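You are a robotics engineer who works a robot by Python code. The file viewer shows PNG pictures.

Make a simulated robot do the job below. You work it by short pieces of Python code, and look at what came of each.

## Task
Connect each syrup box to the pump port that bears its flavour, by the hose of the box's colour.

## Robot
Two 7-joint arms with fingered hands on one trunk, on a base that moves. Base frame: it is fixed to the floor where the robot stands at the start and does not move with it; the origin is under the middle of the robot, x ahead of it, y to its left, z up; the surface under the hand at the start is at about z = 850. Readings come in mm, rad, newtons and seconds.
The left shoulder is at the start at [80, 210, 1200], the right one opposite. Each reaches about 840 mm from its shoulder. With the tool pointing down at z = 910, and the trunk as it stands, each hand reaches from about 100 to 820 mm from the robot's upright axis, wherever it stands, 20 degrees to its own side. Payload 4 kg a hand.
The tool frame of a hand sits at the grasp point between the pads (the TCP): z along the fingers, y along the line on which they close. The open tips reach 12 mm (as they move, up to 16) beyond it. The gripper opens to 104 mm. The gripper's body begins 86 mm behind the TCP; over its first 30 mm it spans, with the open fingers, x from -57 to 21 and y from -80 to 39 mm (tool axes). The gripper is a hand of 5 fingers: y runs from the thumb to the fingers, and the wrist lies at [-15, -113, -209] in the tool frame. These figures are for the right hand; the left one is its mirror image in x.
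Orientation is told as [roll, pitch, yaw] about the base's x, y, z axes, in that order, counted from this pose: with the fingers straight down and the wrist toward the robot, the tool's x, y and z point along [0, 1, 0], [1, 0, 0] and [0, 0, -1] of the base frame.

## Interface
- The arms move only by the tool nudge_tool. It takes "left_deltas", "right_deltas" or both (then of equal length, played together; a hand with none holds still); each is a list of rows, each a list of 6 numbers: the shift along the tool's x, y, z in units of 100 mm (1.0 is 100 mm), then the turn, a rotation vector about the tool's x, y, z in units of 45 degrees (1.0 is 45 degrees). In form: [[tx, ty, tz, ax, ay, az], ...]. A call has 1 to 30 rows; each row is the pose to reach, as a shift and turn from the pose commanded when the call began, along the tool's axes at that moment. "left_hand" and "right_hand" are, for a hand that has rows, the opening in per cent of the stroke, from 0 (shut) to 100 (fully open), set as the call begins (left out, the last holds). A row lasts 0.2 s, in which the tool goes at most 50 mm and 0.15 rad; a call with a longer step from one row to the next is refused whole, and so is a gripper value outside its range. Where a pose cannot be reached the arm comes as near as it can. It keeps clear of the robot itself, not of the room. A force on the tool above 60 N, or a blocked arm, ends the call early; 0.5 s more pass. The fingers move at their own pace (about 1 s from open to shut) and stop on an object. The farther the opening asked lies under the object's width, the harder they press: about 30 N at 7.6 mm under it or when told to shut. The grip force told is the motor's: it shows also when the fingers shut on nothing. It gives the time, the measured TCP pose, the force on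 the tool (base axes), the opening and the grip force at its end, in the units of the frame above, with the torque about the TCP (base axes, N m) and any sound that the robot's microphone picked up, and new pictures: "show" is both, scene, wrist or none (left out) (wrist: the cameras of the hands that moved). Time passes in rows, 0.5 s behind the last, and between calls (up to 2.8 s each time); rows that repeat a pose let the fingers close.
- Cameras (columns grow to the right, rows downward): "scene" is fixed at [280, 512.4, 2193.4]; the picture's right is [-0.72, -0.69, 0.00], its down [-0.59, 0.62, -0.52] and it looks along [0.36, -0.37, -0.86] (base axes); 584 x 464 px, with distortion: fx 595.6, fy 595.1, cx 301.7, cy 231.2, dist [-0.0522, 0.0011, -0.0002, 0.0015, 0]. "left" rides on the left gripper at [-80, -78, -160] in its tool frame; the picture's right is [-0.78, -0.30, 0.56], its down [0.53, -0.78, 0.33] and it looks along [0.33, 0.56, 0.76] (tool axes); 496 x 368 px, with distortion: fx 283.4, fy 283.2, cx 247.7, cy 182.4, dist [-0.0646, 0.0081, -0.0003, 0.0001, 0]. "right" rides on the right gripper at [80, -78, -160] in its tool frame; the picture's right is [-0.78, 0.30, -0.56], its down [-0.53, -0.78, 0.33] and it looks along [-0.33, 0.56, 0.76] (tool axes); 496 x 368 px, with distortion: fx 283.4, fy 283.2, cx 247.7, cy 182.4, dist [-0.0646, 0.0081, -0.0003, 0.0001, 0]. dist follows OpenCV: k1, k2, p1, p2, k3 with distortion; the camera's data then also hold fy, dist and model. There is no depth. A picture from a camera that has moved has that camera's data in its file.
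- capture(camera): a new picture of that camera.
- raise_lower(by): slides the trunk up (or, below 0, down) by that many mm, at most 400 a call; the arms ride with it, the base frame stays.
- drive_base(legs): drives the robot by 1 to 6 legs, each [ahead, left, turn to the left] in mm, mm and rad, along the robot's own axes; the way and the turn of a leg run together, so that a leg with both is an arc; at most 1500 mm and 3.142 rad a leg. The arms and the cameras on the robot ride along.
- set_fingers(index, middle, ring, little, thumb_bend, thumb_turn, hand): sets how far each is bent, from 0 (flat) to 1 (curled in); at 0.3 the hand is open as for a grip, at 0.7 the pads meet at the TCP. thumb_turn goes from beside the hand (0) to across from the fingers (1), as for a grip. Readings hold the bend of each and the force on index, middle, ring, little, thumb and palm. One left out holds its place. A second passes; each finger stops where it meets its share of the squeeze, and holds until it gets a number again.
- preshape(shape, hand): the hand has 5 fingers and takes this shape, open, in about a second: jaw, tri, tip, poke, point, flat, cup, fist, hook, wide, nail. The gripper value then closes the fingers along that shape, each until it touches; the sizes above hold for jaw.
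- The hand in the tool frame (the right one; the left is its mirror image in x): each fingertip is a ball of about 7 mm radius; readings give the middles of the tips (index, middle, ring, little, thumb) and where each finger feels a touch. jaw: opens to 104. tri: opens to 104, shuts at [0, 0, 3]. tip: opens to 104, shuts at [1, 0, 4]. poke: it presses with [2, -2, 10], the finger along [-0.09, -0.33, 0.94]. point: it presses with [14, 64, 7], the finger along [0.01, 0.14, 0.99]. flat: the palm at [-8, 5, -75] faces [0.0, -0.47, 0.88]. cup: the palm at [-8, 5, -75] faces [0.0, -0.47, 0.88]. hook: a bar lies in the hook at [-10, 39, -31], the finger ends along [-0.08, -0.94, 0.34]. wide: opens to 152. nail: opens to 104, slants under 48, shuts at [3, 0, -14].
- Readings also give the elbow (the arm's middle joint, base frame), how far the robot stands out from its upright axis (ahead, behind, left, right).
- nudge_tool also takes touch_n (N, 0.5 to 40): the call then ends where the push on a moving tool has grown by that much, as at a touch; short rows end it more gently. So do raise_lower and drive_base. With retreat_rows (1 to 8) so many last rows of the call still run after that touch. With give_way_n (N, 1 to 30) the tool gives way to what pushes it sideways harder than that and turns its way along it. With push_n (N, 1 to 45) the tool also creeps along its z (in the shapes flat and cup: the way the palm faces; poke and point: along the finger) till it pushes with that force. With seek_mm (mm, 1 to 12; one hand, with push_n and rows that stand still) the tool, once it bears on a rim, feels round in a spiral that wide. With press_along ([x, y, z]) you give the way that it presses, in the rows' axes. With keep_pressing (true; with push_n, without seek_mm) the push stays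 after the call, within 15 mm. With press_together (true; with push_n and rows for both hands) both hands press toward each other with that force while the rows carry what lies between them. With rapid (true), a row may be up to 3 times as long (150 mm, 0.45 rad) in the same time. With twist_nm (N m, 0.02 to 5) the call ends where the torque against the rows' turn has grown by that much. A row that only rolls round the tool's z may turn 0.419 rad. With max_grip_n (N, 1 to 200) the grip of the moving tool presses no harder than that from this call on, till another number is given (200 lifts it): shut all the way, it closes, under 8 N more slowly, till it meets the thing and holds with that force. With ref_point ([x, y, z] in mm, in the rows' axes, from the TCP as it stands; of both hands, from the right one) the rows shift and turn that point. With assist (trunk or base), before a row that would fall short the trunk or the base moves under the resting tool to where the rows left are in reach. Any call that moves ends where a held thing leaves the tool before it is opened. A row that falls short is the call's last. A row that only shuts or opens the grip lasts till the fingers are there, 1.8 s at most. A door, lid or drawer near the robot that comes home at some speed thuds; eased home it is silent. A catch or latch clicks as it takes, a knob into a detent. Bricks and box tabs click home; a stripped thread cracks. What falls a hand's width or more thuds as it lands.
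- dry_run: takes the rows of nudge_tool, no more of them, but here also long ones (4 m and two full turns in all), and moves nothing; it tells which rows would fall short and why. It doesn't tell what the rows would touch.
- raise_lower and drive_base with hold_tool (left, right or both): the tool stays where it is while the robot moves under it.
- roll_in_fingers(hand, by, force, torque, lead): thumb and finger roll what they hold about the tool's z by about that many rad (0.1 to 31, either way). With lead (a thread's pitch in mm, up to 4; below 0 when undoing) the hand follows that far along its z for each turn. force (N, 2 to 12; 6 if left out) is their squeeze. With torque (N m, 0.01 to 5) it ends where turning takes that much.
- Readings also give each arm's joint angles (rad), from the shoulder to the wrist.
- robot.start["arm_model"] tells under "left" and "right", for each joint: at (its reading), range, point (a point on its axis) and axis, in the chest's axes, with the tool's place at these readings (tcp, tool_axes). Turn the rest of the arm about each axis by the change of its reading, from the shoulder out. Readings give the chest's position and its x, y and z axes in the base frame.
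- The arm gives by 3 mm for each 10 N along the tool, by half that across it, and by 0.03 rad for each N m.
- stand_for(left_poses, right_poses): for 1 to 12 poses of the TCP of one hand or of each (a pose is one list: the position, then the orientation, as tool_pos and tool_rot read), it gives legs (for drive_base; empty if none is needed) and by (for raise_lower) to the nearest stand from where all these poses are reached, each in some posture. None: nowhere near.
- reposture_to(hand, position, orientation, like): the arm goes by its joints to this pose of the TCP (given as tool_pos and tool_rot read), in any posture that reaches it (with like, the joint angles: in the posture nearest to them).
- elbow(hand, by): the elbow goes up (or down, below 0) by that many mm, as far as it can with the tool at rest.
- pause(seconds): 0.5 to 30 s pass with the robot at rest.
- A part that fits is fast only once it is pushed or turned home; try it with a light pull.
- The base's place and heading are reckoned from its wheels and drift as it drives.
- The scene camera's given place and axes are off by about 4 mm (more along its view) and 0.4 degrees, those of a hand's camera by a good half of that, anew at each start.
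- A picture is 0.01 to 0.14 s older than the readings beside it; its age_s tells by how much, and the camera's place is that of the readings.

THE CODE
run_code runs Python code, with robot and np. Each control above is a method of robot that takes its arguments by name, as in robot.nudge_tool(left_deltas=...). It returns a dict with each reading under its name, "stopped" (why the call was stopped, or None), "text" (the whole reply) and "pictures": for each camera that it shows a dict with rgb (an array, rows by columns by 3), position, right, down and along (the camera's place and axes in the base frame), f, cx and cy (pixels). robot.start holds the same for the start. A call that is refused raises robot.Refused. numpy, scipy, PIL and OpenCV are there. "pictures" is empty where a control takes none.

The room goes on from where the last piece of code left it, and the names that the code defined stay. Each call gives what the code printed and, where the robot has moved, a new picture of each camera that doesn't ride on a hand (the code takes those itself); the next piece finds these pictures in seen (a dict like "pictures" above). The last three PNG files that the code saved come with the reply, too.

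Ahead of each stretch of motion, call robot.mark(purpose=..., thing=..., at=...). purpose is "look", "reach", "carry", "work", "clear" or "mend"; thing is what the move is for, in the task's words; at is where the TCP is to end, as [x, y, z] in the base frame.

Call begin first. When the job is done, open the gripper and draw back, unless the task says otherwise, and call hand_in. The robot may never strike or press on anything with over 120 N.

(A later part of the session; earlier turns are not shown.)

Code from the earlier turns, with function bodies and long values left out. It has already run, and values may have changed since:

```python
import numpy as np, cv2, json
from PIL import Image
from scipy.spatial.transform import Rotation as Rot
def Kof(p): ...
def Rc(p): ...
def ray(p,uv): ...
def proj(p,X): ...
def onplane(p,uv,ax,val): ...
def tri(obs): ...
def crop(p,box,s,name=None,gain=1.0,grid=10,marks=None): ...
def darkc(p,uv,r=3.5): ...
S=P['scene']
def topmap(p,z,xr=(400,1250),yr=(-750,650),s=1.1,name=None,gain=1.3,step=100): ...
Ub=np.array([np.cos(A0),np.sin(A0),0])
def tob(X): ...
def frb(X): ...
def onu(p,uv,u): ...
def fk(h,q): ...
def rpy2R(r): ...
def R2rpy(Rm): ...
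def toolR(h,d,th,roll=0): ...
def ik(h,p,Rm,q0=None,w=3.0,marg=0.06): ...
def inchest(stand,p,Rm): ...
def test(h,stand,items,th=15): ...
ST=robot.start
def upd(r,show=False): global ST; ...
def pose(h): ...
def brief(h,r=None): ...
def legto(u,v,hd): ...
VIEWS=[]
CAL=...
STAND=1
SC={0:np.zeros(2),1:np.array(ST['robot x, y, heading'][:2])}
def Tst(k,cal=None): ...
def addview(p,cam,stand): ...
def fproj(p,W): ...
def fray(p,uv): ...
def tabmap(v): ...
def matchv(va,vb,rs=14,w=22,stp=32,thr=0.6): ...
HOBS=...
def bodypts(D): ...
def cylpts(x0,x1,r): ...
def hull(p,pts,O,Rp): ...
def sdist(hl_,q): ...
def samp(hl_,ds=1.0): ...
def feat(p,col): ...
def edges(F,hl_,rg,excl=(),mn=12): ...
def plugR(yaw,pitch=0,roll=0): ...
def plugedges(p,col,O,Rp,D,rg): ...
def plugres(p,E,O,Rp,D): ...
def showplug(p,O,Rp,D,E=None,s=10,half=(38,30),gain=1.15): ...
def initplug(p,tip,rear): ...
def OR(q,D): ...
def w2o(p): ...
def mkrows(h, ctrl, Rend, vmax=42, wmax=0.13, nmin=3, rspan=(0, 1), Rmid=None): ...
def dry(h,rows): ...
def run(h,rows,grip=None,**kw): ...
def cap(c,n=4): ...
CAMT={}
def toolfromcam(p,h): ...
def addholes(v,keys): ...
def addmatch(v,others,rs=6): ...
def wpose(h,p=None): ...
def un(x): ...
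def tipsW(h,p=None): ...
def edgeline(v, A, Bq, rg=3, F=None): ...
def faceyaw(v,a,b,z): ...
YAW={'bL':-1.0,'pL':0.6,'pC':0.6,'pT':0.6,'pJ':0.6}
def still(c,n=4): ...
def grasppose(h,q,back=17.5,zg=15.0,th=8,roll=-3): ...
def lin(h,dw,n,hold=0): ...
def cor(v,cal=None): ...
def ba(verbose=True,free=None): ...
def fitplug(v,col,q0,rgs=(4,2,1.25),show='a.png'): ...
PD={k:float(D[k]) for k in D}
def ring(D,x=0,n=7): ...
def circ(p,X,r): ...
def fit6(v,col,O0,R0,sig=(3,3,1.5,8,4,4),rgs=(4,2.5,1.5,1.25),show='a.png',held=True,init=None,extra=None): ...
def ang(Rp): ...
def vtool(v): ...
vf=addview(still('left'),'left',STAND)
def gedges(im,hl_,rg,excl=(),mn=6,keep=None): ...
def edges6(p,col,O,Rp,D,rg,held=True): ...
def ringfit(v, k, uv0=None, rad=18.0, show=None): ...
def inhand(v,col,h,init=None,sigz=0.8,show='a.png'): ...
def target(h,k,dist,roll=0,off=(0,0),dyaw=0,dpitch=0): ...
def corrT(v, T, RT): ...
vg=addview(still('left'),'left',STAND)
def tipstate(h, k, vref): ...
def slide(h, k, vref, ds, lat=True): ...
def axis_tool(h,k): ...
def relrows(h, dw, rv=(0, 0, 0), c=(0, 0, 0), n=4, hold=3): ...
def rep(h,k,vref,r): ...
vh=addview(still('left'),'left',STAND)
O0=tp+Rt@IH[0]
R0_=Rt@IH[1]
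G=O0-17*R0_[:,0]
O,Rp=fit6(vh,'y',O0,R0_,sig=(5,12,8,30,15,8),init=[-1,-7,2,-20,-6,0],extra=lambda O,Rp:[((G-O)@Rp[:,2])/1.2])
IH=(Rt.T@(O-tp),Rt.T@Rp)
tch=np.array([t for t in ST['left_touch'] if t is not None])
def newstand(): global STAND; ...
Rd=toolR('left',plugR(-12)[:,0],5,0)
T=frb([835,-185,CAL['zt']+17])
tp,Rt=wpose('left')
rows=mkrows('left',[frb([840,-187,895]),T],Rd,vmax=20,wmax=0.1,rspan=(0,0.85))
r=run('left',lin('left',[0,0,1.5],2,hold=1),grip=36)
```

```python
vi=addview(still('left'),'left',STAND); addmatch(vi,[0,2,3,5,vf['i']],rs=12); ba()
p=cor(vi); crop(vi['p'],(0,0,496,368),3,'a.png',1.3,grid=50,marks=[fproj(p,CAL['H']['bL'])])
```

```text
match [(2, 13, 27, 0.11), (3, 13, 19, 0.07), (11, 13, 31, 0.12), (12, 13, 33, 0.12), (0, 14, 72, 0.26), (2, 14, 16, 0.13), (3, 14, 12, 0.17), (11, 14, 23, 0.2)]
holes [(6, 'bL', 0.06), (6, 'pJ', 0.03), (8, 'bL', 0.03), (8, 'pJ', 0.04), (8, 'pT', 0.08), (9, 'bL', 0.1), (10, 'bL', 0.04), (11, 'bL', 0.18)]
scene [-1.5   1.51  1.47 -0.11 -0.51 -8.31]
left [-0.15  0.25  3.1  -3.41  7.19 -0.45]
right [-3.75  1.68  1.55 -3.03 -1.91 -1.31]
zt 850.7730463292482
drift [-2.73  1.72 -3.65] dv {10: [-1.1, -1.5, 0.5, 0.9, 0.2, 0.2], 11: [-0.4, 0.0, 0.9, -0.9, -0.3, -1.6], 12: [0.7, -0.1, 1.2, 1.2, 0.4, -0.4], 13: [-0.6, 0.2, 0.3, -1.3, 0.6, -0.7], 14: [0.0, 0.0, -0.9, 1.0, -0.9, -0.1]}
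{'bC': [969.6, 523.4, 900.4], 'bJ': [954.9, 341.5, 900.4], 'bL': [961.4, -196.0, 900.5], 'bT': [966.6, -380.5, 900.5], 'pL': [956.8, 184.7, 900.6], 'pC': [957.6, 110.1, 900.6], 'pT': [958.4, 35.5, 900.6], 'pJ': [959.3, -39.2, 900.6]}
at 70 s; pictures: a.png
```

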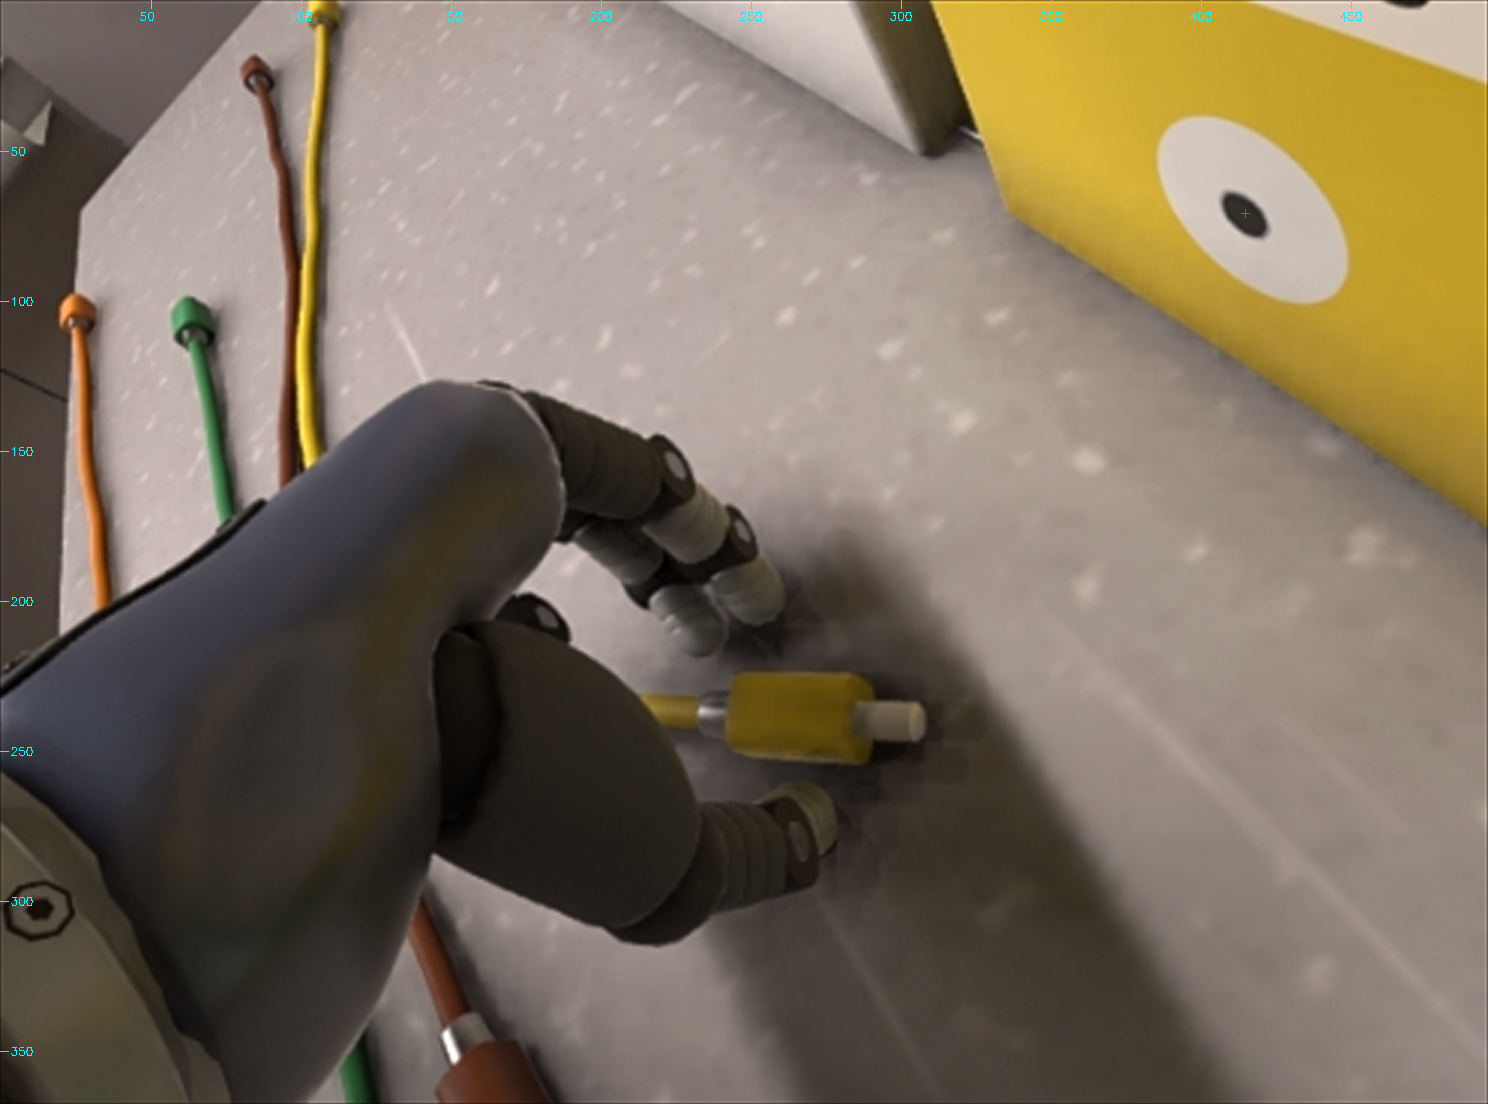

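```python
CAMT['left']=(np.array([-80.2,-79.0,-159.0]),CAMT['left'][1])
uh=ringfit(vi,'bL',(414.5,71),rad=4.6); HOBS.append((vi['i'],'bL',uh)); ba(False)
PD.update(pr=3.95)
def tableplug(v,col,tip=None,rear=None,q0=None,show='a.png',held=False):
    q=initplug(cor(v),tip,rear) if q0 is None else q0
    O,Rp=fit6(v,col,*OR(q,PD),sig=(8,8,0.7,20,1.5,1.5),held=held,show=show); a=ang(Rp); q=np.r_[tob(O)[:2],a[0]]; print('plug',q,'z',(O[2]-CAL['zt']).round(1),a[1:]); return q
q=tableplug(vi,'y',(305,240),(232,238))
def graspcmd(v,h,q,back=14.8,zg=12.6,th=8):
    g,Rg=grasppose(h,q,back=back,zg=zg,th=th,roll=0); return corrT(v,g,Rg)
g,Rg=graspcmd(vi,'left',q); tp,Rt=wpose('left'); print(tob(g-tp))
robot.mark(purpose='mend',thing='fresh grip on the right plug of the yellow hose',at=w2o(g).round().tolist())
r=run('left',mkrows('left',[tp+[0,0,2],g+[0,0,3],g],Rg,vmax=5,wmax=0.11),grip=30); print(r.get('left_touch'),'err',tob(wpose('left')[0]-g))
```

```text
ring r 4.58 res 0.06
fit6 d [ 1.86 -0.25  0.58 -0.6   0.57 -4.28] +- [0.26 0.13 0.58 0.26 0.63 0.9 ] n [109, 43, 23] res 0.2
plug [ 851.57 -203.53  -40.96] z 9.6 [ 0.57 -4.28]
[ 4.88 -7.85 -1.55]
left t 72.2 pos [ 803.8 -323.9  863.8] bench [ 844.91 -192.7   863.8 ] rot [-0.143, -0.003, 0.697] F [-0.21  0.07 -0.2 ] gap 31.6 grip 0.0
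   q [-0.735, 0.353, 0.157, 1.449, -0.719, -1.684, 1.585] elbow [533.35 -41.97 982.4 ] ff [0.1, 0.0, 0.1, 0.0, 0.0, 0.0]
   tips [[-8.7, 22.6, 4.5], [8.7, 23.6, 4.4], [24.9, -6.9, -55.4], [36.7, -8.1, -61.5], [-0.1, -24.3, 3.2]]
   MSG ["left joints allow a turn about the tool's z of: [4.887, -1.92]"]
None err [ 1.8   1.63 -0.15]
at 72 s; pictures: scene, a.png
```

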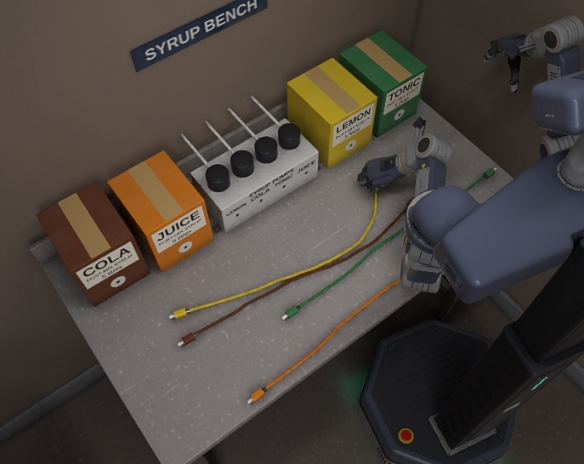

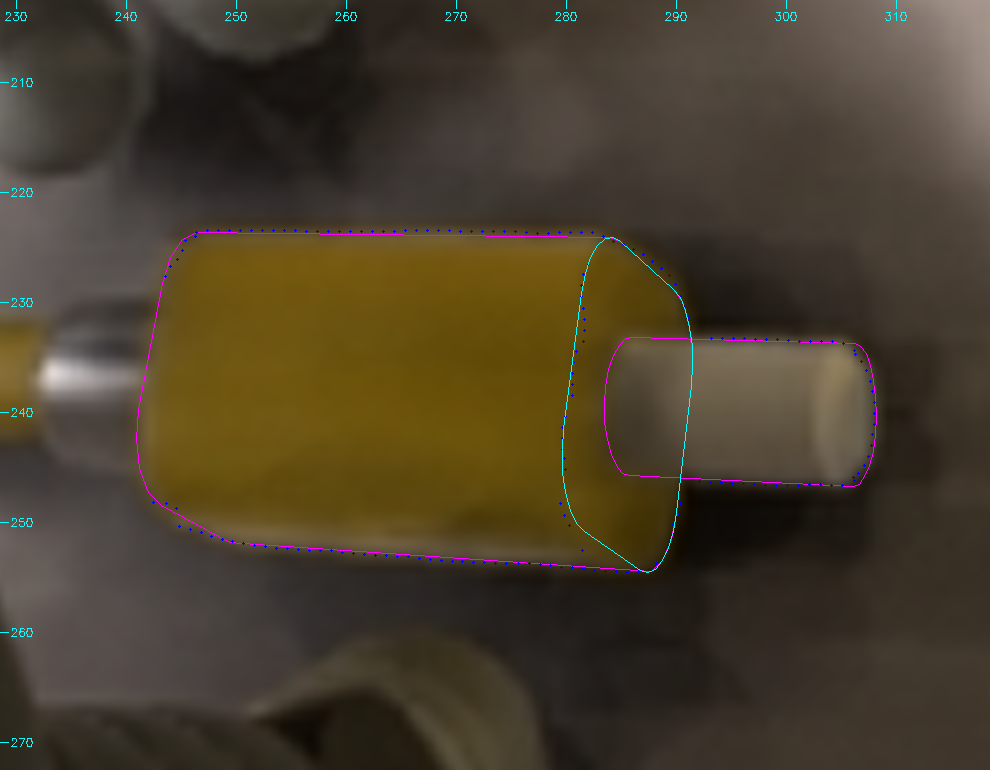

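```python
def checktips(h,col,q):
    v=addview(still(h),h,STAND); q2=tableplug(v,col,q0=q,show=None); O,Rp=OR(q2,PD); print('tips in plug frame',((tipsW(h)[[0,1,4]]-O)@Rp).round(1).tolist())
    c=(255,230) if h=='left' else (240,230); Image.fromarray(showplug(cor(v),O,Rp,PD,s=8,half=(60,60),gain=1.6)).save('a.png'); return v,q2
vj,q=checktips('left','y',q)
```

```text
fit6 d [ 1.34  0.31  0.26 -8.09  1.93 -0.4 ] +- [0.2  0.34 0.66 0.6  0.91 1.37] n [52, 11, 13] res 0.31
plug [ 852.78 -204.18  -49.05] z 9.2 [ 1.93 -0.4 ]
tips in plug frame [[-9.8, 23.3, 1.1], [-27.0, 21.9, -1.3], [-12.1, -24.4, 1.0]]
at 72 s; pictures: a.png
```

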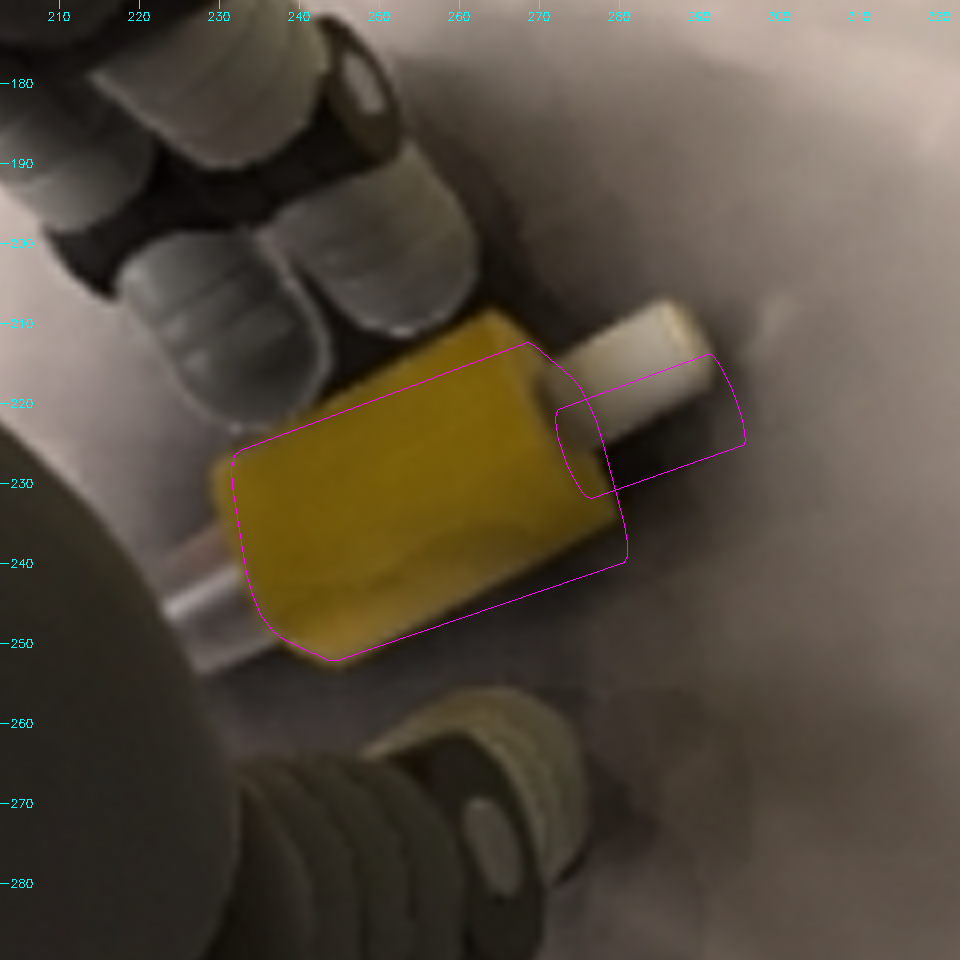

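```python
def colmask(p,col):
    im=np.asarray(p['rgb'],np.float32)+3; hsv=cv2.cvtColor(im/260,cv2.COLOR_RGB2HSV); h,s,v=hsv[...,0],hsv[...,1],hsv[...,2]
    lo,hi={'y':(37,62),'o':(21,37),'b':(3,27),'g':(90,170)}[col]
    return ((h>=lo)&(h<=hi)&(s>{'y':.55,'o':.6,'b':.45,'g':.3}[col])&(v>0.06)).astype(np.float32)
def coarse(v,col,O0,R0,yaws=range(-12,13,3),rng=12):
    p=cor(v); M=colmask(p,col); best=None; c=fproj(p,O0-13*R0[:,0]); w=45; x0,y0=int(c[0])-w,int(c[1])-w
    Mp=cv2.copyMakeBorder(M,100,100,100,100,cv2.BORDER_CONSTANT)[y0-rng+100:y0+2*w+rng+100,x0-rng+100:x0+2*w+rng+100]
    for a in yaws:
        Rp=R0@Rot.from_euler('z',a,degrees=True).as_matrix(); O=O0-13*R0[:,0]+13*Rp[:,0]
        t=np.zeros((2*w,2*w),np.float32); cv2.fillConvexPoly(t,((hull(p,bodypts(PD),O,Rp)-[x0,y0])*16).round().astype(np.int32),1,shift=4)
        t=2*t-cv2.dilate(t,np.ones((9,9))); t[t<0]=-2
        m=cv2.matchTemplate(Mp,t,cv2.TM_CCORR); y,x=np.unravel_index(m.argmax(),m.shape)
        if best is None or m[y,x]>best[0]: best=(m[y,x],a,x-rng,y-rng,O)
    _,a,dx,dy,O=best; o,d=ray(p,fproj(p,O)+[dx,dy]); n=R0[:,2]; O=o+d*((O-o)@n)/(d@n)
    return np.r_[R0.T@(O-O0),a,0,0]
def tableplug(v,col,tip=None,rear=None,q0=None,show='a.png',held=False):
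    q=initplug(cor(v),tip,rear) if q0 is None else q0; O0,R0_=OR(q,PD)
    O,Rp=fit6(v,col,O0,R0_,sig=(8,8,0.7,20,1.5,1.5),held=held,show=show,init=coarse(v,col,O0,R0_),rgs=(2.5,1.5,1.25)); a=ang(Rp); q=np.r_[tob(O)[:2],a[0]]; print('plug',q,'z',(O[2]-CAL['zt']).round(1),a[1:]); return q
def checktips(h,col,q):
    v=addview(still(h),h,STAND); q2=tableplug(v,col,q0=q,show='a.png'); O,Rp=OR(q2,PD); print('tips in plug frame',((tipsW(h)[[0,1,4]]-O)@Rp).round(1).tolist()); return v,q2
VIEWS.pop(); vj,q=checktips('left','y',np.array([851.57,-203.53,-40.96]))
```

```text
fit6 d [ 1.32  3.87  0.86  2.28  2.39 -1.14] +- [0.16 0.28 0.57 0.43 0.74 1.25] n [107, 44, 19] res 0.17
plug [ 855.1  -201.47  -38.68] z 9.8 [ 2.39 -1.14]
tips in plug frame [[-5.6, 21.1, 1.1], [-22.8, 22.9, -1.3], [-16.4, -25.4, 1.0]]
at 72 s; pictures: a.png
```

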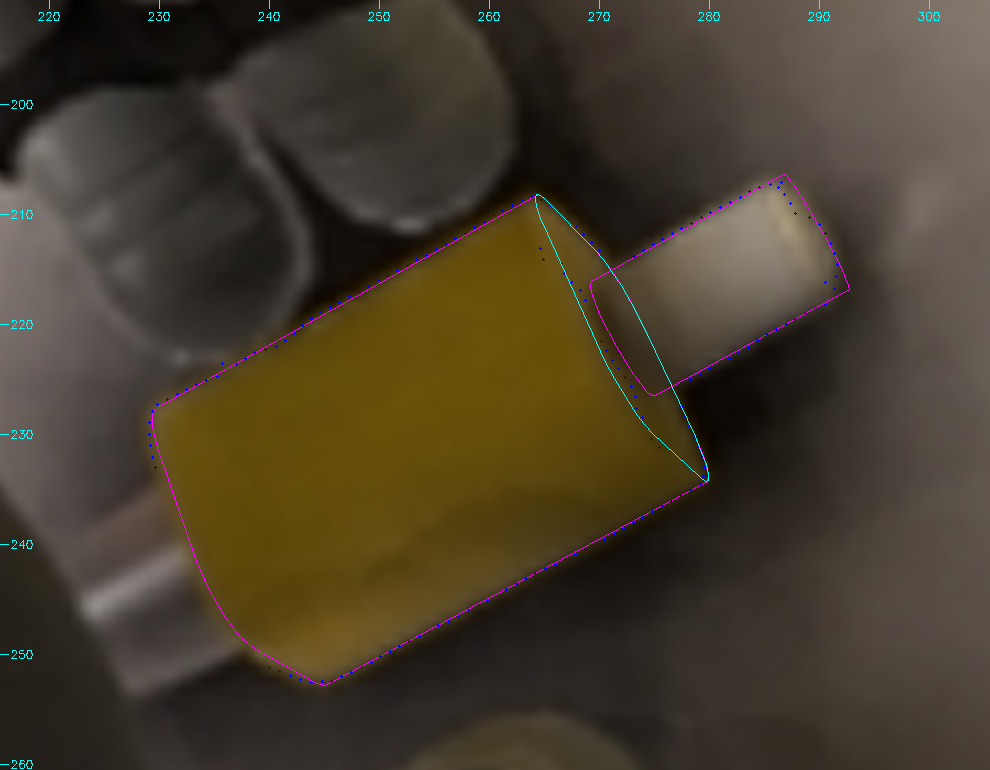

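```python
r=run('left',lin('left',[0,0,-0.6],1,hold=5),grip=11.5); print(r.get('left_touch'),r['left_bend'])
```

```text
left t 74.5 pos [ 804.1 -324.7  863.6] bench [ 845.33 -193.44  863.6 ] rot [-0.144, -0.004, 0.698] F [0.04 0.41 0.2 ] gap 15.5 grip 14.5
   q [-0.737, 0.353, 0.157, 1.449, -0.719, -1.684, 1.588] elbow [532.19 -41.65 983.9 ] ff [7.4, 5.8, 0.0, 0.0, 13.2, 0.0]
   tips [[-7.5, 13.0, 3.9], [9.3, 13.5, 2.6], [25.8, -4.9, -65.3], [37.2, -6.3, -70.0], [0.0, -14.9, 1.1]]
   MSG ["left joints allow a turn about the tool's z of: [4.887, -1.92]"]
[[-7.5, 9.1, 4.1], [8.9, 9.5, 3.4], None, None, [0.0, -8.7, 1.8]] [0.65, 0.65, 1.0, 1.0, 0.64, 1.0]
at 74 s; pictures: scene
```

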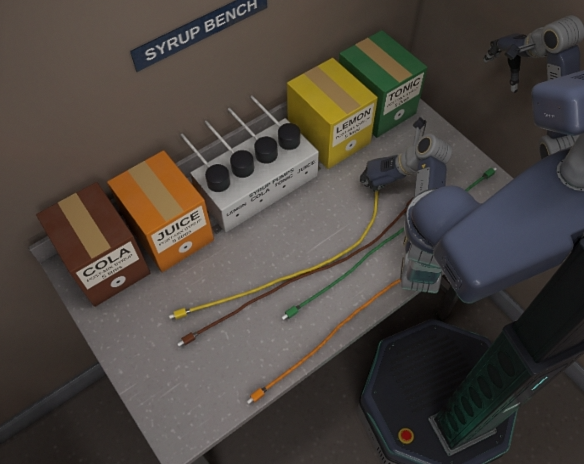

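```python
r=upd(robot.pause(seconds=0.5)); brief('left'); print(r.get('left_touch'),r['left_bend'])
def gripped(h,col,q):
    global IH
    v=addview(still(h),h,STAND); O0,R0_=OR(q,PD)
    O,Rp=fit6(v,col,O0,R0_,sig=(8,8,0.7,20,2,3),init=coarse(v,col,O0,R0_,yaws=range(-21,22,3)),rgs=(2.5,1.5,1.25))
    tp,Rt=vtool(v); IH=(Rt.T@(O-tp),Rt.T@Rp); showIH(h); return v
def showIH(h):
    d=IH[1][:,0]; s=-1 if h=='left' else 1
    print('in hand: front',IH[0],'yaw to thumb %.1f'%np.degrees(np.arctan2(-d[1],s*d[0])),'lean %.1f'%np.degrees(np.arcsin(d[2])))
    tch=np.array([t for t in (ST.get(h+'_touch') or []) if t is not None])
    if len(tch): print('touch in plug',((tch-IH[0])@IH[1]).round(1).tolist())
vk=gripped('left','y',q)
```

```text
left t 75.0 pos [ 804.1 -324.6  863.8] bench [ 845.32 -193.34  863.8 ] rot [-0.144, -0.004, 0.698] F [-0.1  -0.02 -0.2 ] gap 15.1 grip 13.1
   q [-0.737, 0.353, 0.157, 1.449, -0.719, -1.686, 1.588] elbow [532.11 -46.22 984.7 ] ff [6.8, 6.1, 0.0, 0.0, 12.6, 0.0]
   tips [[-7.5, 13.0, 3.9], [8.7, 13.9, 4.5], [25.8, -4.9, -65.3], [37.1, -5.4, -70.7], [0.0, -14.9, 1.1]]
[[-7.4, 8.9, 3.9], [8.3, 9.4, 3.9], None, None, [0.2, -9.3, 3.2]] [0.66, 0.65, 1.0, 1.0, 0.64, 1.0]
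fit6 d [-1.29 -4.15  0.28 -2.58  1.77 -1.77] +- [0.15 0.29 0.58 0.43 0.7  2.21] n [74, 43, 23] res 0.13
in hand: front [-15.35  -1.38   5.89] yaw to thumb 0.2 lean 10.1
touch in plug [[-8.2, 10.2, 0.9], [-23.7, 10.8, -1.8], [-15.8, -8.0, -0.3]]
at 75 s; pictures: scene, a.png
```

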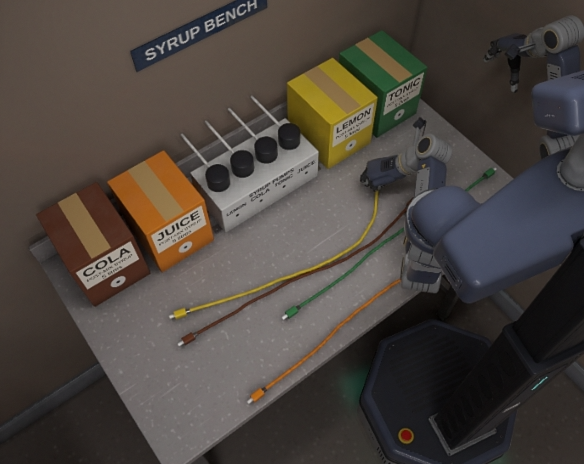

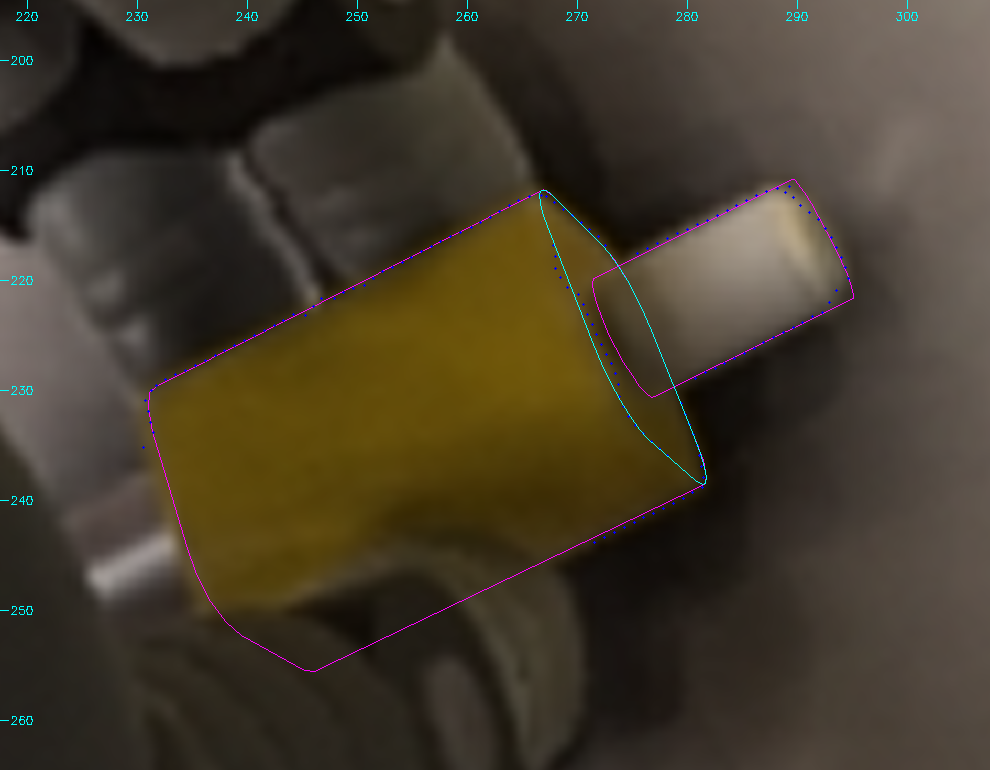

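```python
X,e=tri([(cor(VIEWS[3]),(263.5,152)),(cor(VIEWS[0]),(330,123.5))]); print('box top corner',tob(X),e)
X,e=tri([(cor(VIEWS[3]),(300,110.3)),(cor(vg),(286.7,114))]); print('tape corner',tob(X),e)
IH=(IH[0],IH[1]@Rot.from_euler('YX',[-1.3,1.8],degrees=True).as_matrix()); showIH('left')
ROLL=0
tp,Rt=wpose('left')
T,RT=target('left','bL',-24,ROLL); print('camera at home',tob(T+RT@CAMT['left'][0])); dry('left',mkrows('left',[tp+[0,0,40],T-60*Ub,T],RT,rspan=(0.1,0.8)))
T,RT=corrT(vk,*target('left','bL',62,ROLL))
rows=mkrows('left',[tp+[0,0,35],T-20*Ub,T],RT,rspan=(0.15,1.0),vmax=15,wmax=0.12); dry('left',rows)
robot.mark(purpose='carry',thing='right plug of the yellow hose, to the LEMON box',at=w2o(target('left','bL',-14,ROLL)[0]).round().tolist())
r=run('left',rows); print(r.get('left_touch'))
```

```text
box top corner [ 964.3  -118.63 1036.77] [1.2, 1.2]
tape corner [ 963.5  -172.   1040.14] [0.3, 0.3]
in hand: front [-15.35  -1.38   5.89] yaw to thumb 0.1 lean 8.8
touch in plug [[-8.2, 10.3, 0.8], [-23.7, 10.7, -1.6], [-15.8, -8.0, 0.3]]
camera at home [1010.97 -273.91 1073.26]
9 rows; dry: every row is in reach
left fingertips at the last pose, as now bent (base frame): [[928.0, -334.0, 900.0], [911.0, -330.0, 898.0], [882.0, -345.0, 964.0], [870.0, -344.0, 968.0], [915.0, -359.0, 901.0]]
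9 rows; dry: every row is in reach
left fingertips at the last pose, as now bent (base frame): [[843.0, -320.0, 901.0], [826.0, -317.0, 898.0], [797.0, -332.0, 964.0], [785.0, -331.0, 968.0], [831.0, -346.0, 901.0]]
left t 77.3 pos [ 832.7 -331.1  902.9] bench [ 874.59 -195.23  902.9 ] rot [-0.146, -0.004, 1.42] F [-0.13 -0.43 -0.3 ] gap 14.0 grip 10.6
   q [-0.7, 0.756, 0.284, 1.007, -0.838, -2.005, 2.112] elbow [ 597.25 -128.56 1038.1 ] ff [4.8, 4.7, 0.0, 0.0, 9.3, 0.0]
   tips [[-7.5, 13.0, 3.9], [7.7, 14.9, 3.5], [25.8, -4.9, -65.3], [37.1, -5.4, -70.7], [0.4, -14.9, 3.0]]
   MSG ["left joints allow a turn about the tool's z of: [5.585, -1.047]"]
[[-7.8, 7.6, 4.2], [8.3, 8.9, 4.2], None, None, [-0.3, -9.3, 3.0]]
at 77 s; pictures: scene
```

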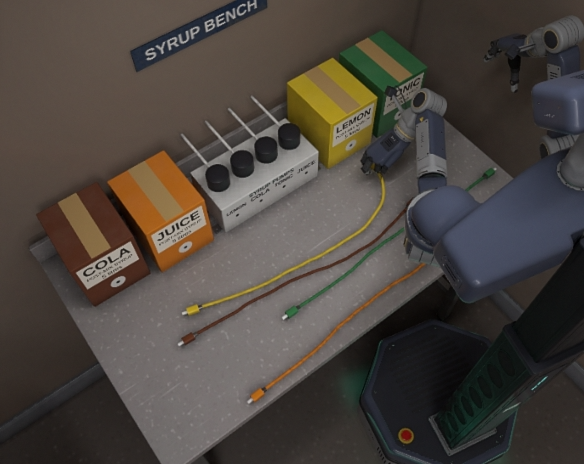

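```python
def inhand(v,col,h,sigz=0.8,show='a.png',yaws=range(-18,19,3)):
    tp,Rt=vtool(v); O0=tp+Rt@IH[0];R0_=Rt@IH[1]; G=O0-16*R0_[:,0]
    O,Rp=fit6(v,col,O0,R0_,sig=(5,8,6,15,5,3),init=coarse(v,col,O0,R0_,yaws=yaws,rng=9),rgs=(2.5,1.5,1.25),extra=lambda O,Rp:[((G-O)@Rp[:,2])/sigz],show=show)
    return (Rt.T@(O-tp),Rt.T@Rp),O,Rp
def nearviews(v,n=4):
    c=cor(v)['position']; ds=[(np.linalg.norm(cor(u)['position']-c)+(0 if u['stand']==v['stand'] else 60),u['i']) for u in VIEWS if u['i']!=v['i'] and u['cam']!='scene' and (u['i'] in CAL['dv'])]
    return [0]+[i for d,i in sorted(ds)[:n]]
def lookport(h,col,k,holes=None):
    v=addview(still(h),h,STAND); addmatch(v,nearviews(v),rs=8); ba(False)
    for kk in (holes or [k]):
        uh=ringfit(v,kk,rad=4.6); print(kk,'hole pred',fproj(cor(v),CAL['H'][kk]),'seen',uh); HOBS.append((v['i'],kk,uh))
    ba(False); print('dv',CAL['dv'][v['i']],'hole',tob(CAL['H'][k]))
    crop(v['p'],(0,0,496,368),3,'b.png',1.3,grid=50,marks=[fproj(cor(v),CAL['H'][k])])
    IH2,O,Rp=inhand(v,col,h); print('plug angles',ang(Rp),'tip',(O+PD['pl']*Rp[:,0]-CAL['H'][k])@plugR(YAW[k]))
    return v,IH2
vl,IH2=lookport('left','y','bL')
```

```text
ring r 4.8 res 0.1
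bL hole pred [381.43 168.57] seen [381.28 168.77]
dv [ 0.56  0.39 -0.36 -0.2   1.07  1.12] hole [ 960.58 -195.58  900.54]
fit6 d [-0.32 -0.44 -0.08 -2.72 -0.95 -0.62] +- [0.2  0.31 0.67 0.43 0.75 1.83] n [74, 41, 19] res 0.11
plug angles [-2.38 -0.67 -0.43] tip [-62.52  -1.74  -0.78]
at 77 s; pictures: b.png, a.png
```

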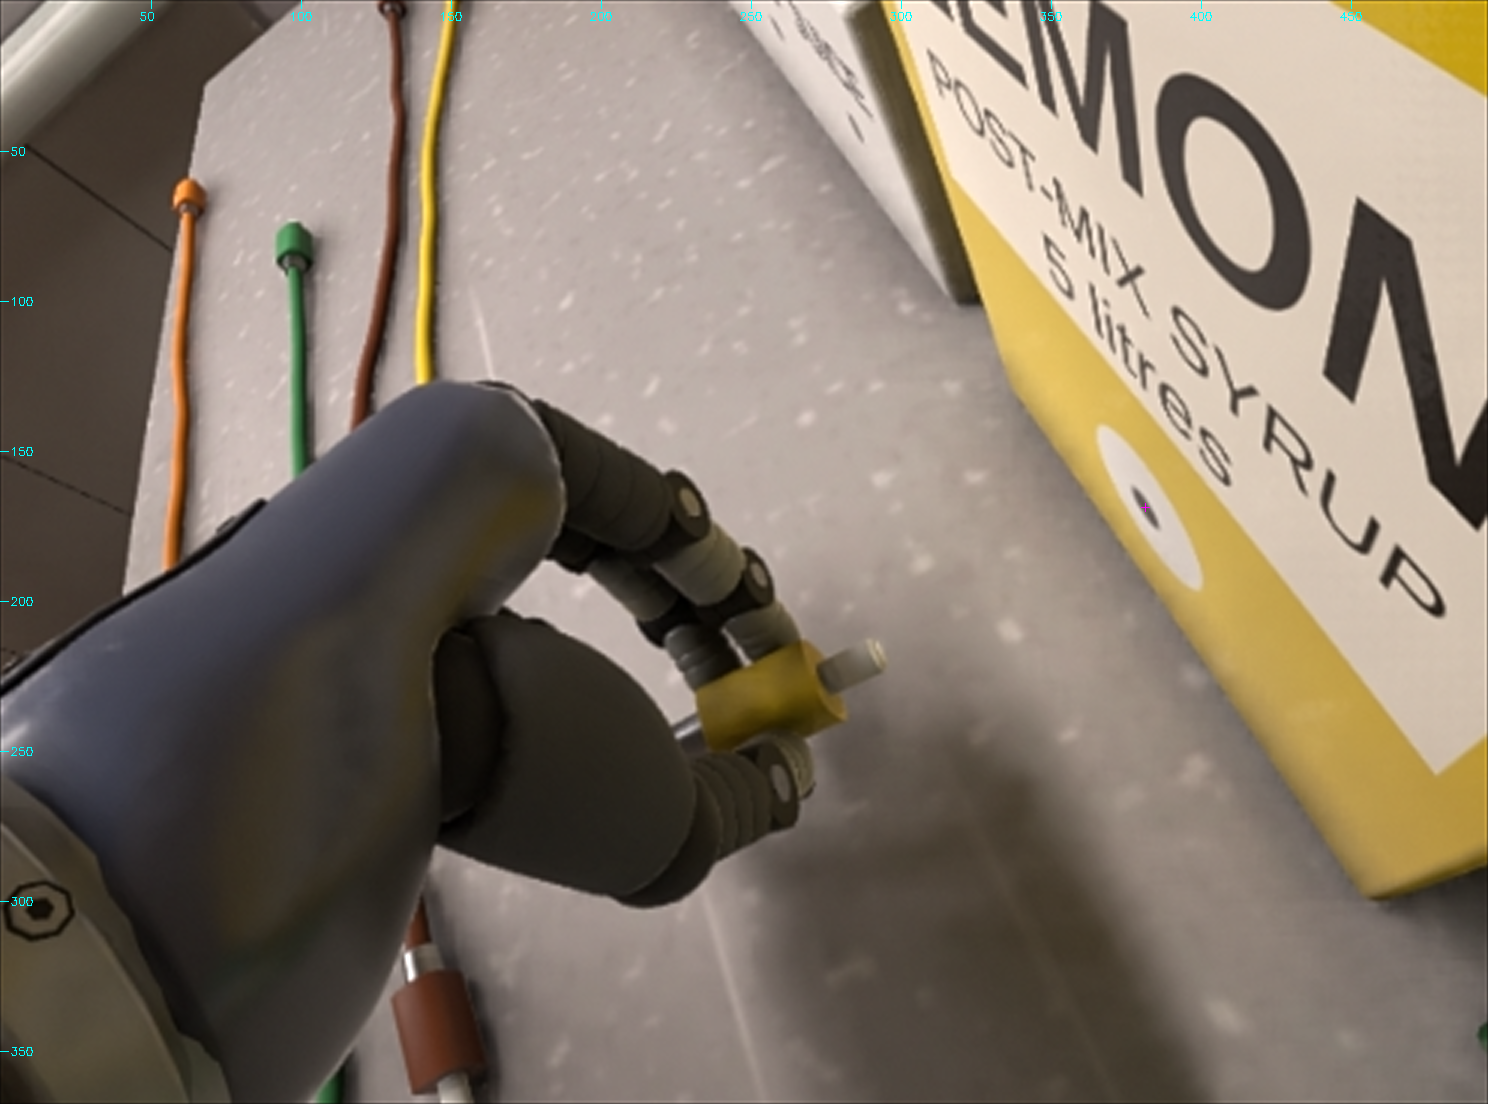

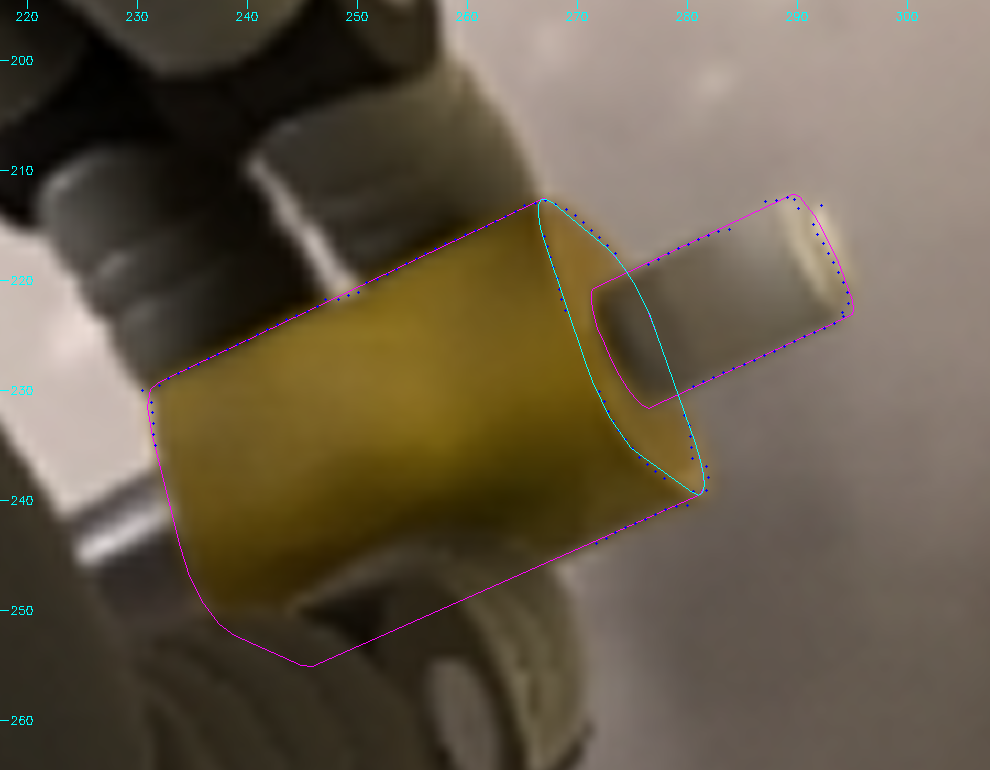

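```python
IH=IH2
robot.mark(purpose='work',thing='push the yellow hose into the LEMON box',at=w2o(target('left','bL',-13.5,ROLL)[0]).round().tolist())
T,RT=corrT(vl,*target('left','bL',6,0,dyaw=1.0))
r=run('left',mkrows('left',[T-25*Ub,T],RT,vmax=15,rspan=(0,0.7))); rep('left','bL',vl,r)
r=run('left',slide('left','bL',vl,[-5,-3.5,-2,0,2,4,6,8,8,8])); rep('left','bL',vl,r)
```

```text
left t 79.0 pos [ 887.3 -342.6  904. ] bench [ 930.32 -197.95  904.  ] rot [-0.143, -0.012, 1.476] F [-0.62  0.1  -0.2 ] gap 14.8 grip 9.4
   q [-0.578, 0.953, 0.291, 0.668, -0.852, -1.895, 2.189] elbow [ 642.16 -144.66 1078.8 ] ff [3.6, 3.3, 0.0, 0.1, 6.9, 0.0]
   tips [[-8.6, 13.1, 4.3], [8.9, 14.7, 4.5], [25.8, -4.9, -65.3], [37.1, -5.4, -70.7], [0.4, -14.9, 3.0]]
   MSG ["left joints allow a turn about the tool's z of: [4.712, -0.698]"]
   touch [[-8.1, 8.3, 4.0], [8.7, 9.6, 4.0], [-1.5, -8.8, 2.5]] Fmean None M [ 0.   -0.01 -0.01] tip [-5.51  0.05  0.99]
left t 81.1 pos [ 901.4 -343.1  902.6] bench [ 944.32 -196.22  902.6 ] rot [-0.142, -0.015, 1.478] F [-3.6   2.26  0.6 ] gap 15.0 grip 11.4
   q [-0.546, 1.005, 0.291, 0.567, -0.852, -1.857, 2.213] elbow [ 654.13 -144.77 1095.9 ] ff [6.2, 5.9, 0.1, 0.0, 10.2, 0.0]
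   tips [[-8.8, 14.1, 3.8], [8.9, 14.7, 4.5], [25.8, -4.9, -65.3], [37.1, -5.4, -70.7], [-0.2, -14.0, 2.1]]
   MSG ["left joints allow a turn about the tool's z of: [4.538, -0.349]"]
   touch [[-8.9, 8.9, 4.1], [10.0, 9.1, 4.1], [0.8, -8.8, 3.4]] Fmean [-4.1   1.72 -0.38] M [0.   0.   0.01] tip [ 8.07 -1.42 -1.23]
at 81 s; pictures: scene
```

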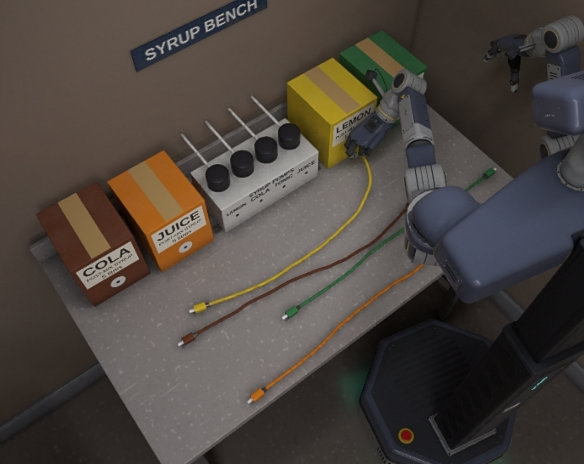

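```python
r=run('left',relrows('left',[10,0.5,0],n=7,hold=2)); rep('left','bL',vl,r)
```

```text
left t 83.1 pos [ 907.8 -343.3  902.3] bench [ 950.67 -195.4   902.3 ] rot [-0.137, -0.014, 1.477] F [-10.12   0.61  -0.4 ] gap 14.2 grip 10.7
   q [-0.524, 1.037, 0.29, 0.51, -0.85, -1.836, 2.218] elbow [ 662.09 -143.9  1101.6 ] ff [5.7, 5.0, 0.0, 0.0, 9.8, 0.0]
   tips [[-8.7, 13.1, 3.6], [8.6, 13.9, 2.7], [25.8, -4.9, -65.3], [37.1, -5.4, -70.7], [2.1, -14.6, 3.0]]
   MSG ["left joints allow a turn about the tool's z of: [4.363, -0.349]"]
   touch [[-7.5, 7.7, 3.8], [9.0, 9.1, 3.0], [2.2, -9.0, 3.0]] Fmean [-10.09   0.7    0.59] M [ 0.04  0.09 -0.01] tip [14.97  1.34 -0.91]
at 83 s; pictures: scene
```

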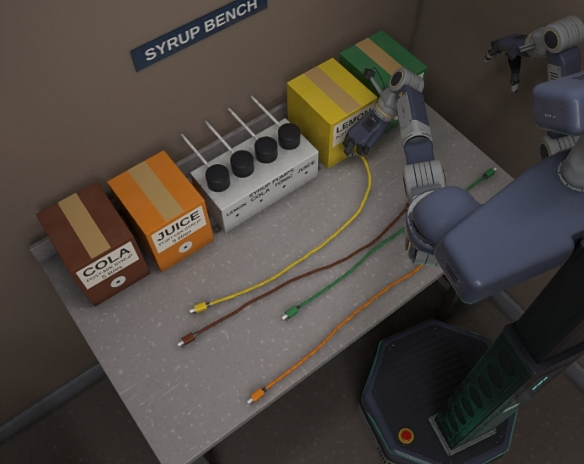

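```python
r=run('left',relrows('left',[4,0,0],n=3,hold=2)); rep('left','bL',vl,r); print([k for k in r.keys() if not k.startswith(('left','right'))])
```

```text
left t 84.2 pos [ 910.9 -343.9  902.5] bench [ 953.83 -195.51  902.5 ] rot [-0.13, -0.016, 1.478] F [-11.38   1.52   1.5 ] gap 14.3 grip 10.0
   q [-0.515, 1.059, 0.29, 0.466, -0.85, -1.826, 2.231] elbow [ 667.06 -140.77 1108.7 ] ff [7.1, 5.0, 0.0, 0.0, 8.7, 0.1]
   tips [[-8.2, 12.8, 3.6], [8.6, 13.9, 2.7], [25.8, -4.9, -65.3], [37.1, -5.4, -70.7], [-0.6, -14.5, 2.7]]
   MSG ["left joints allow a turn about the tool's z of: [4.189, -0.175]"]
   touch [[-8.8, 8.9, 4.1], [9.3, 9.8, 3.2], [0.2, -8.4, 2.9]] Fmean [-11.18   1.62   1.13] M [-0.01  0.03 -0.01] tip [17.64  1.09 -0.69]
['stopped', 'text', 'time', 'trunk travel left (down, up)', 'robot x, y, heading', 'stands out', 'chest position', 'chest axes', 'pictures']
at 84 s; pictures: scene
```

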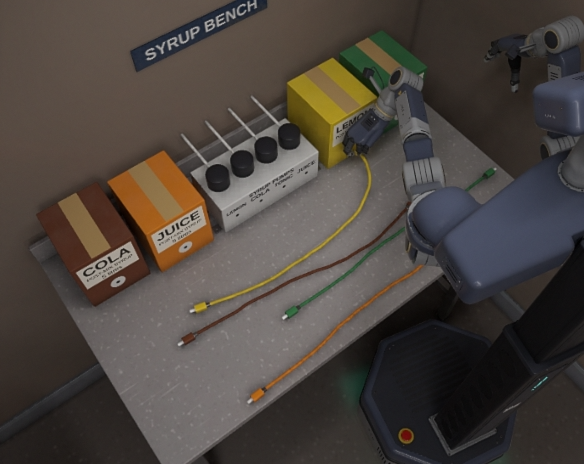

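```python
sc=still('scene',8)
def sceneshift(a,b,box):
    x0,y0,x1,y1=box; A_=np.asarray(a['rgb'],np.float32)[y0:y1,x0:x1].mean(2);B_=np.asarray(b['rgb'],np.float32)[y0:y1,x0:x1].mean(2)
    w=np.eye(2,3,dtype=np.float32); c,w=cv2.findTransformECC(A_,B_,w,cv2.MOTION_TRANSLATION,(3,100,1e-6),None,1); return w[:,2].round(2),round(c,3)
print('lemon top',sceneshift(S,sc,(283,55,345,118)),'juice',sceneshift(S,sc,(105,148,205,235)))
Image.fromarray(np.hstack([crop(S,(280,50,400,190),6,gain=1.5),crop(sc,(280,50,400,190),6,gain=1.5)])).save('a.png')
crop(still('left'),(0,0,496,368),2,'b.png',1.0,grid=50)
```

```text
lemon top (array([-0.06,  0.01], dtype=float32), 0.999) juice (array([ 0., -0.], dtype=float32), 1.0)
at 84 s; pictures: a.png, b.png
```

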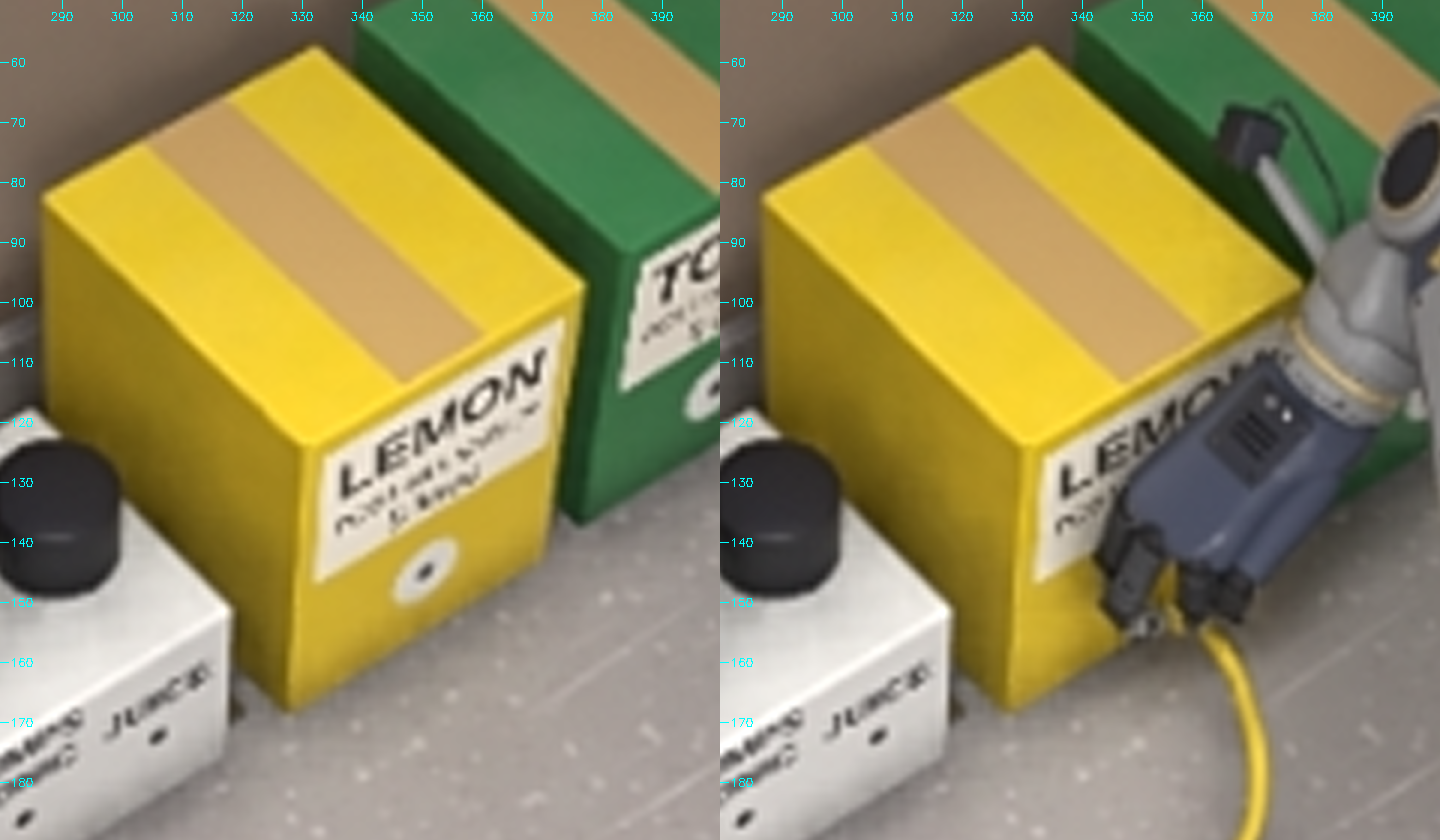

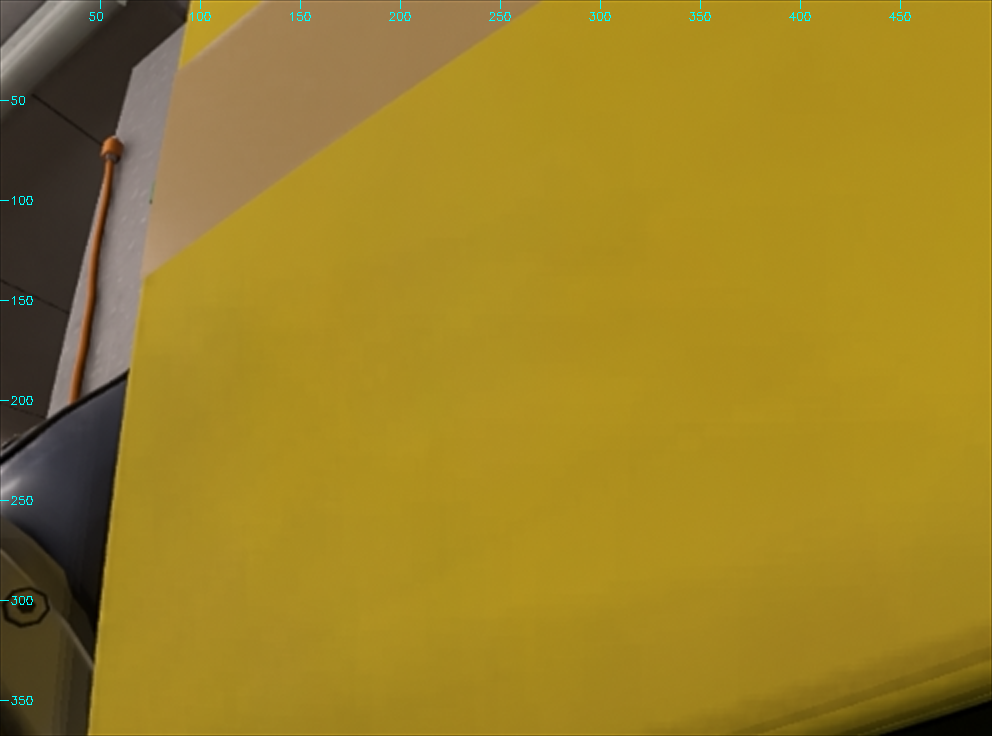

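```python
robot.mark(purpose='work',thing='light pull on the yellow plug in the LEMON box',at=[905,-343,902])
r=run('left',relrows('left',[-8,0,0],n=4,hold=2)); rep('left','bL',vl,r)
```

```text
left t 85.9 pos [ 907.8 -342.8  903.4] bench [ 950.59 -194.91  903.4 ] rot [-0.137, -0.011, 1.475] F [2.03 0.63 1.6 ] gap 13.3 grip 7.1
   q [-0.531, 1.025, 0.288, 0.536, -0.85, -1.841, 2.213] elbow [ 664.05 -143.48 1099.7 ] ff [4.3, 3.9, 0.0, 0.0, 7.9, 0.0]
   tips [[-8.9, 13.6, 3.8], [8.0, 13.5, 3.0], [25.8, -4.9, -65.3], [37.1, -5.4, -70.7], [-1.9, -15.5, 3.4]]
   MSG ["left joints allow a turn about the tool's z of: [4.363, -0.349]"]
   touch [[-8.9, 8.6, 3.6], [7.9, 9.5, 3.3], [-2.4, -9.1, 3.0]] Fmean [1.44 0.48 1.26] M [-0.02 -0.01 -0.04] tip [14.65  0.25 -0.69]
at 86 s; pictures: scene
```

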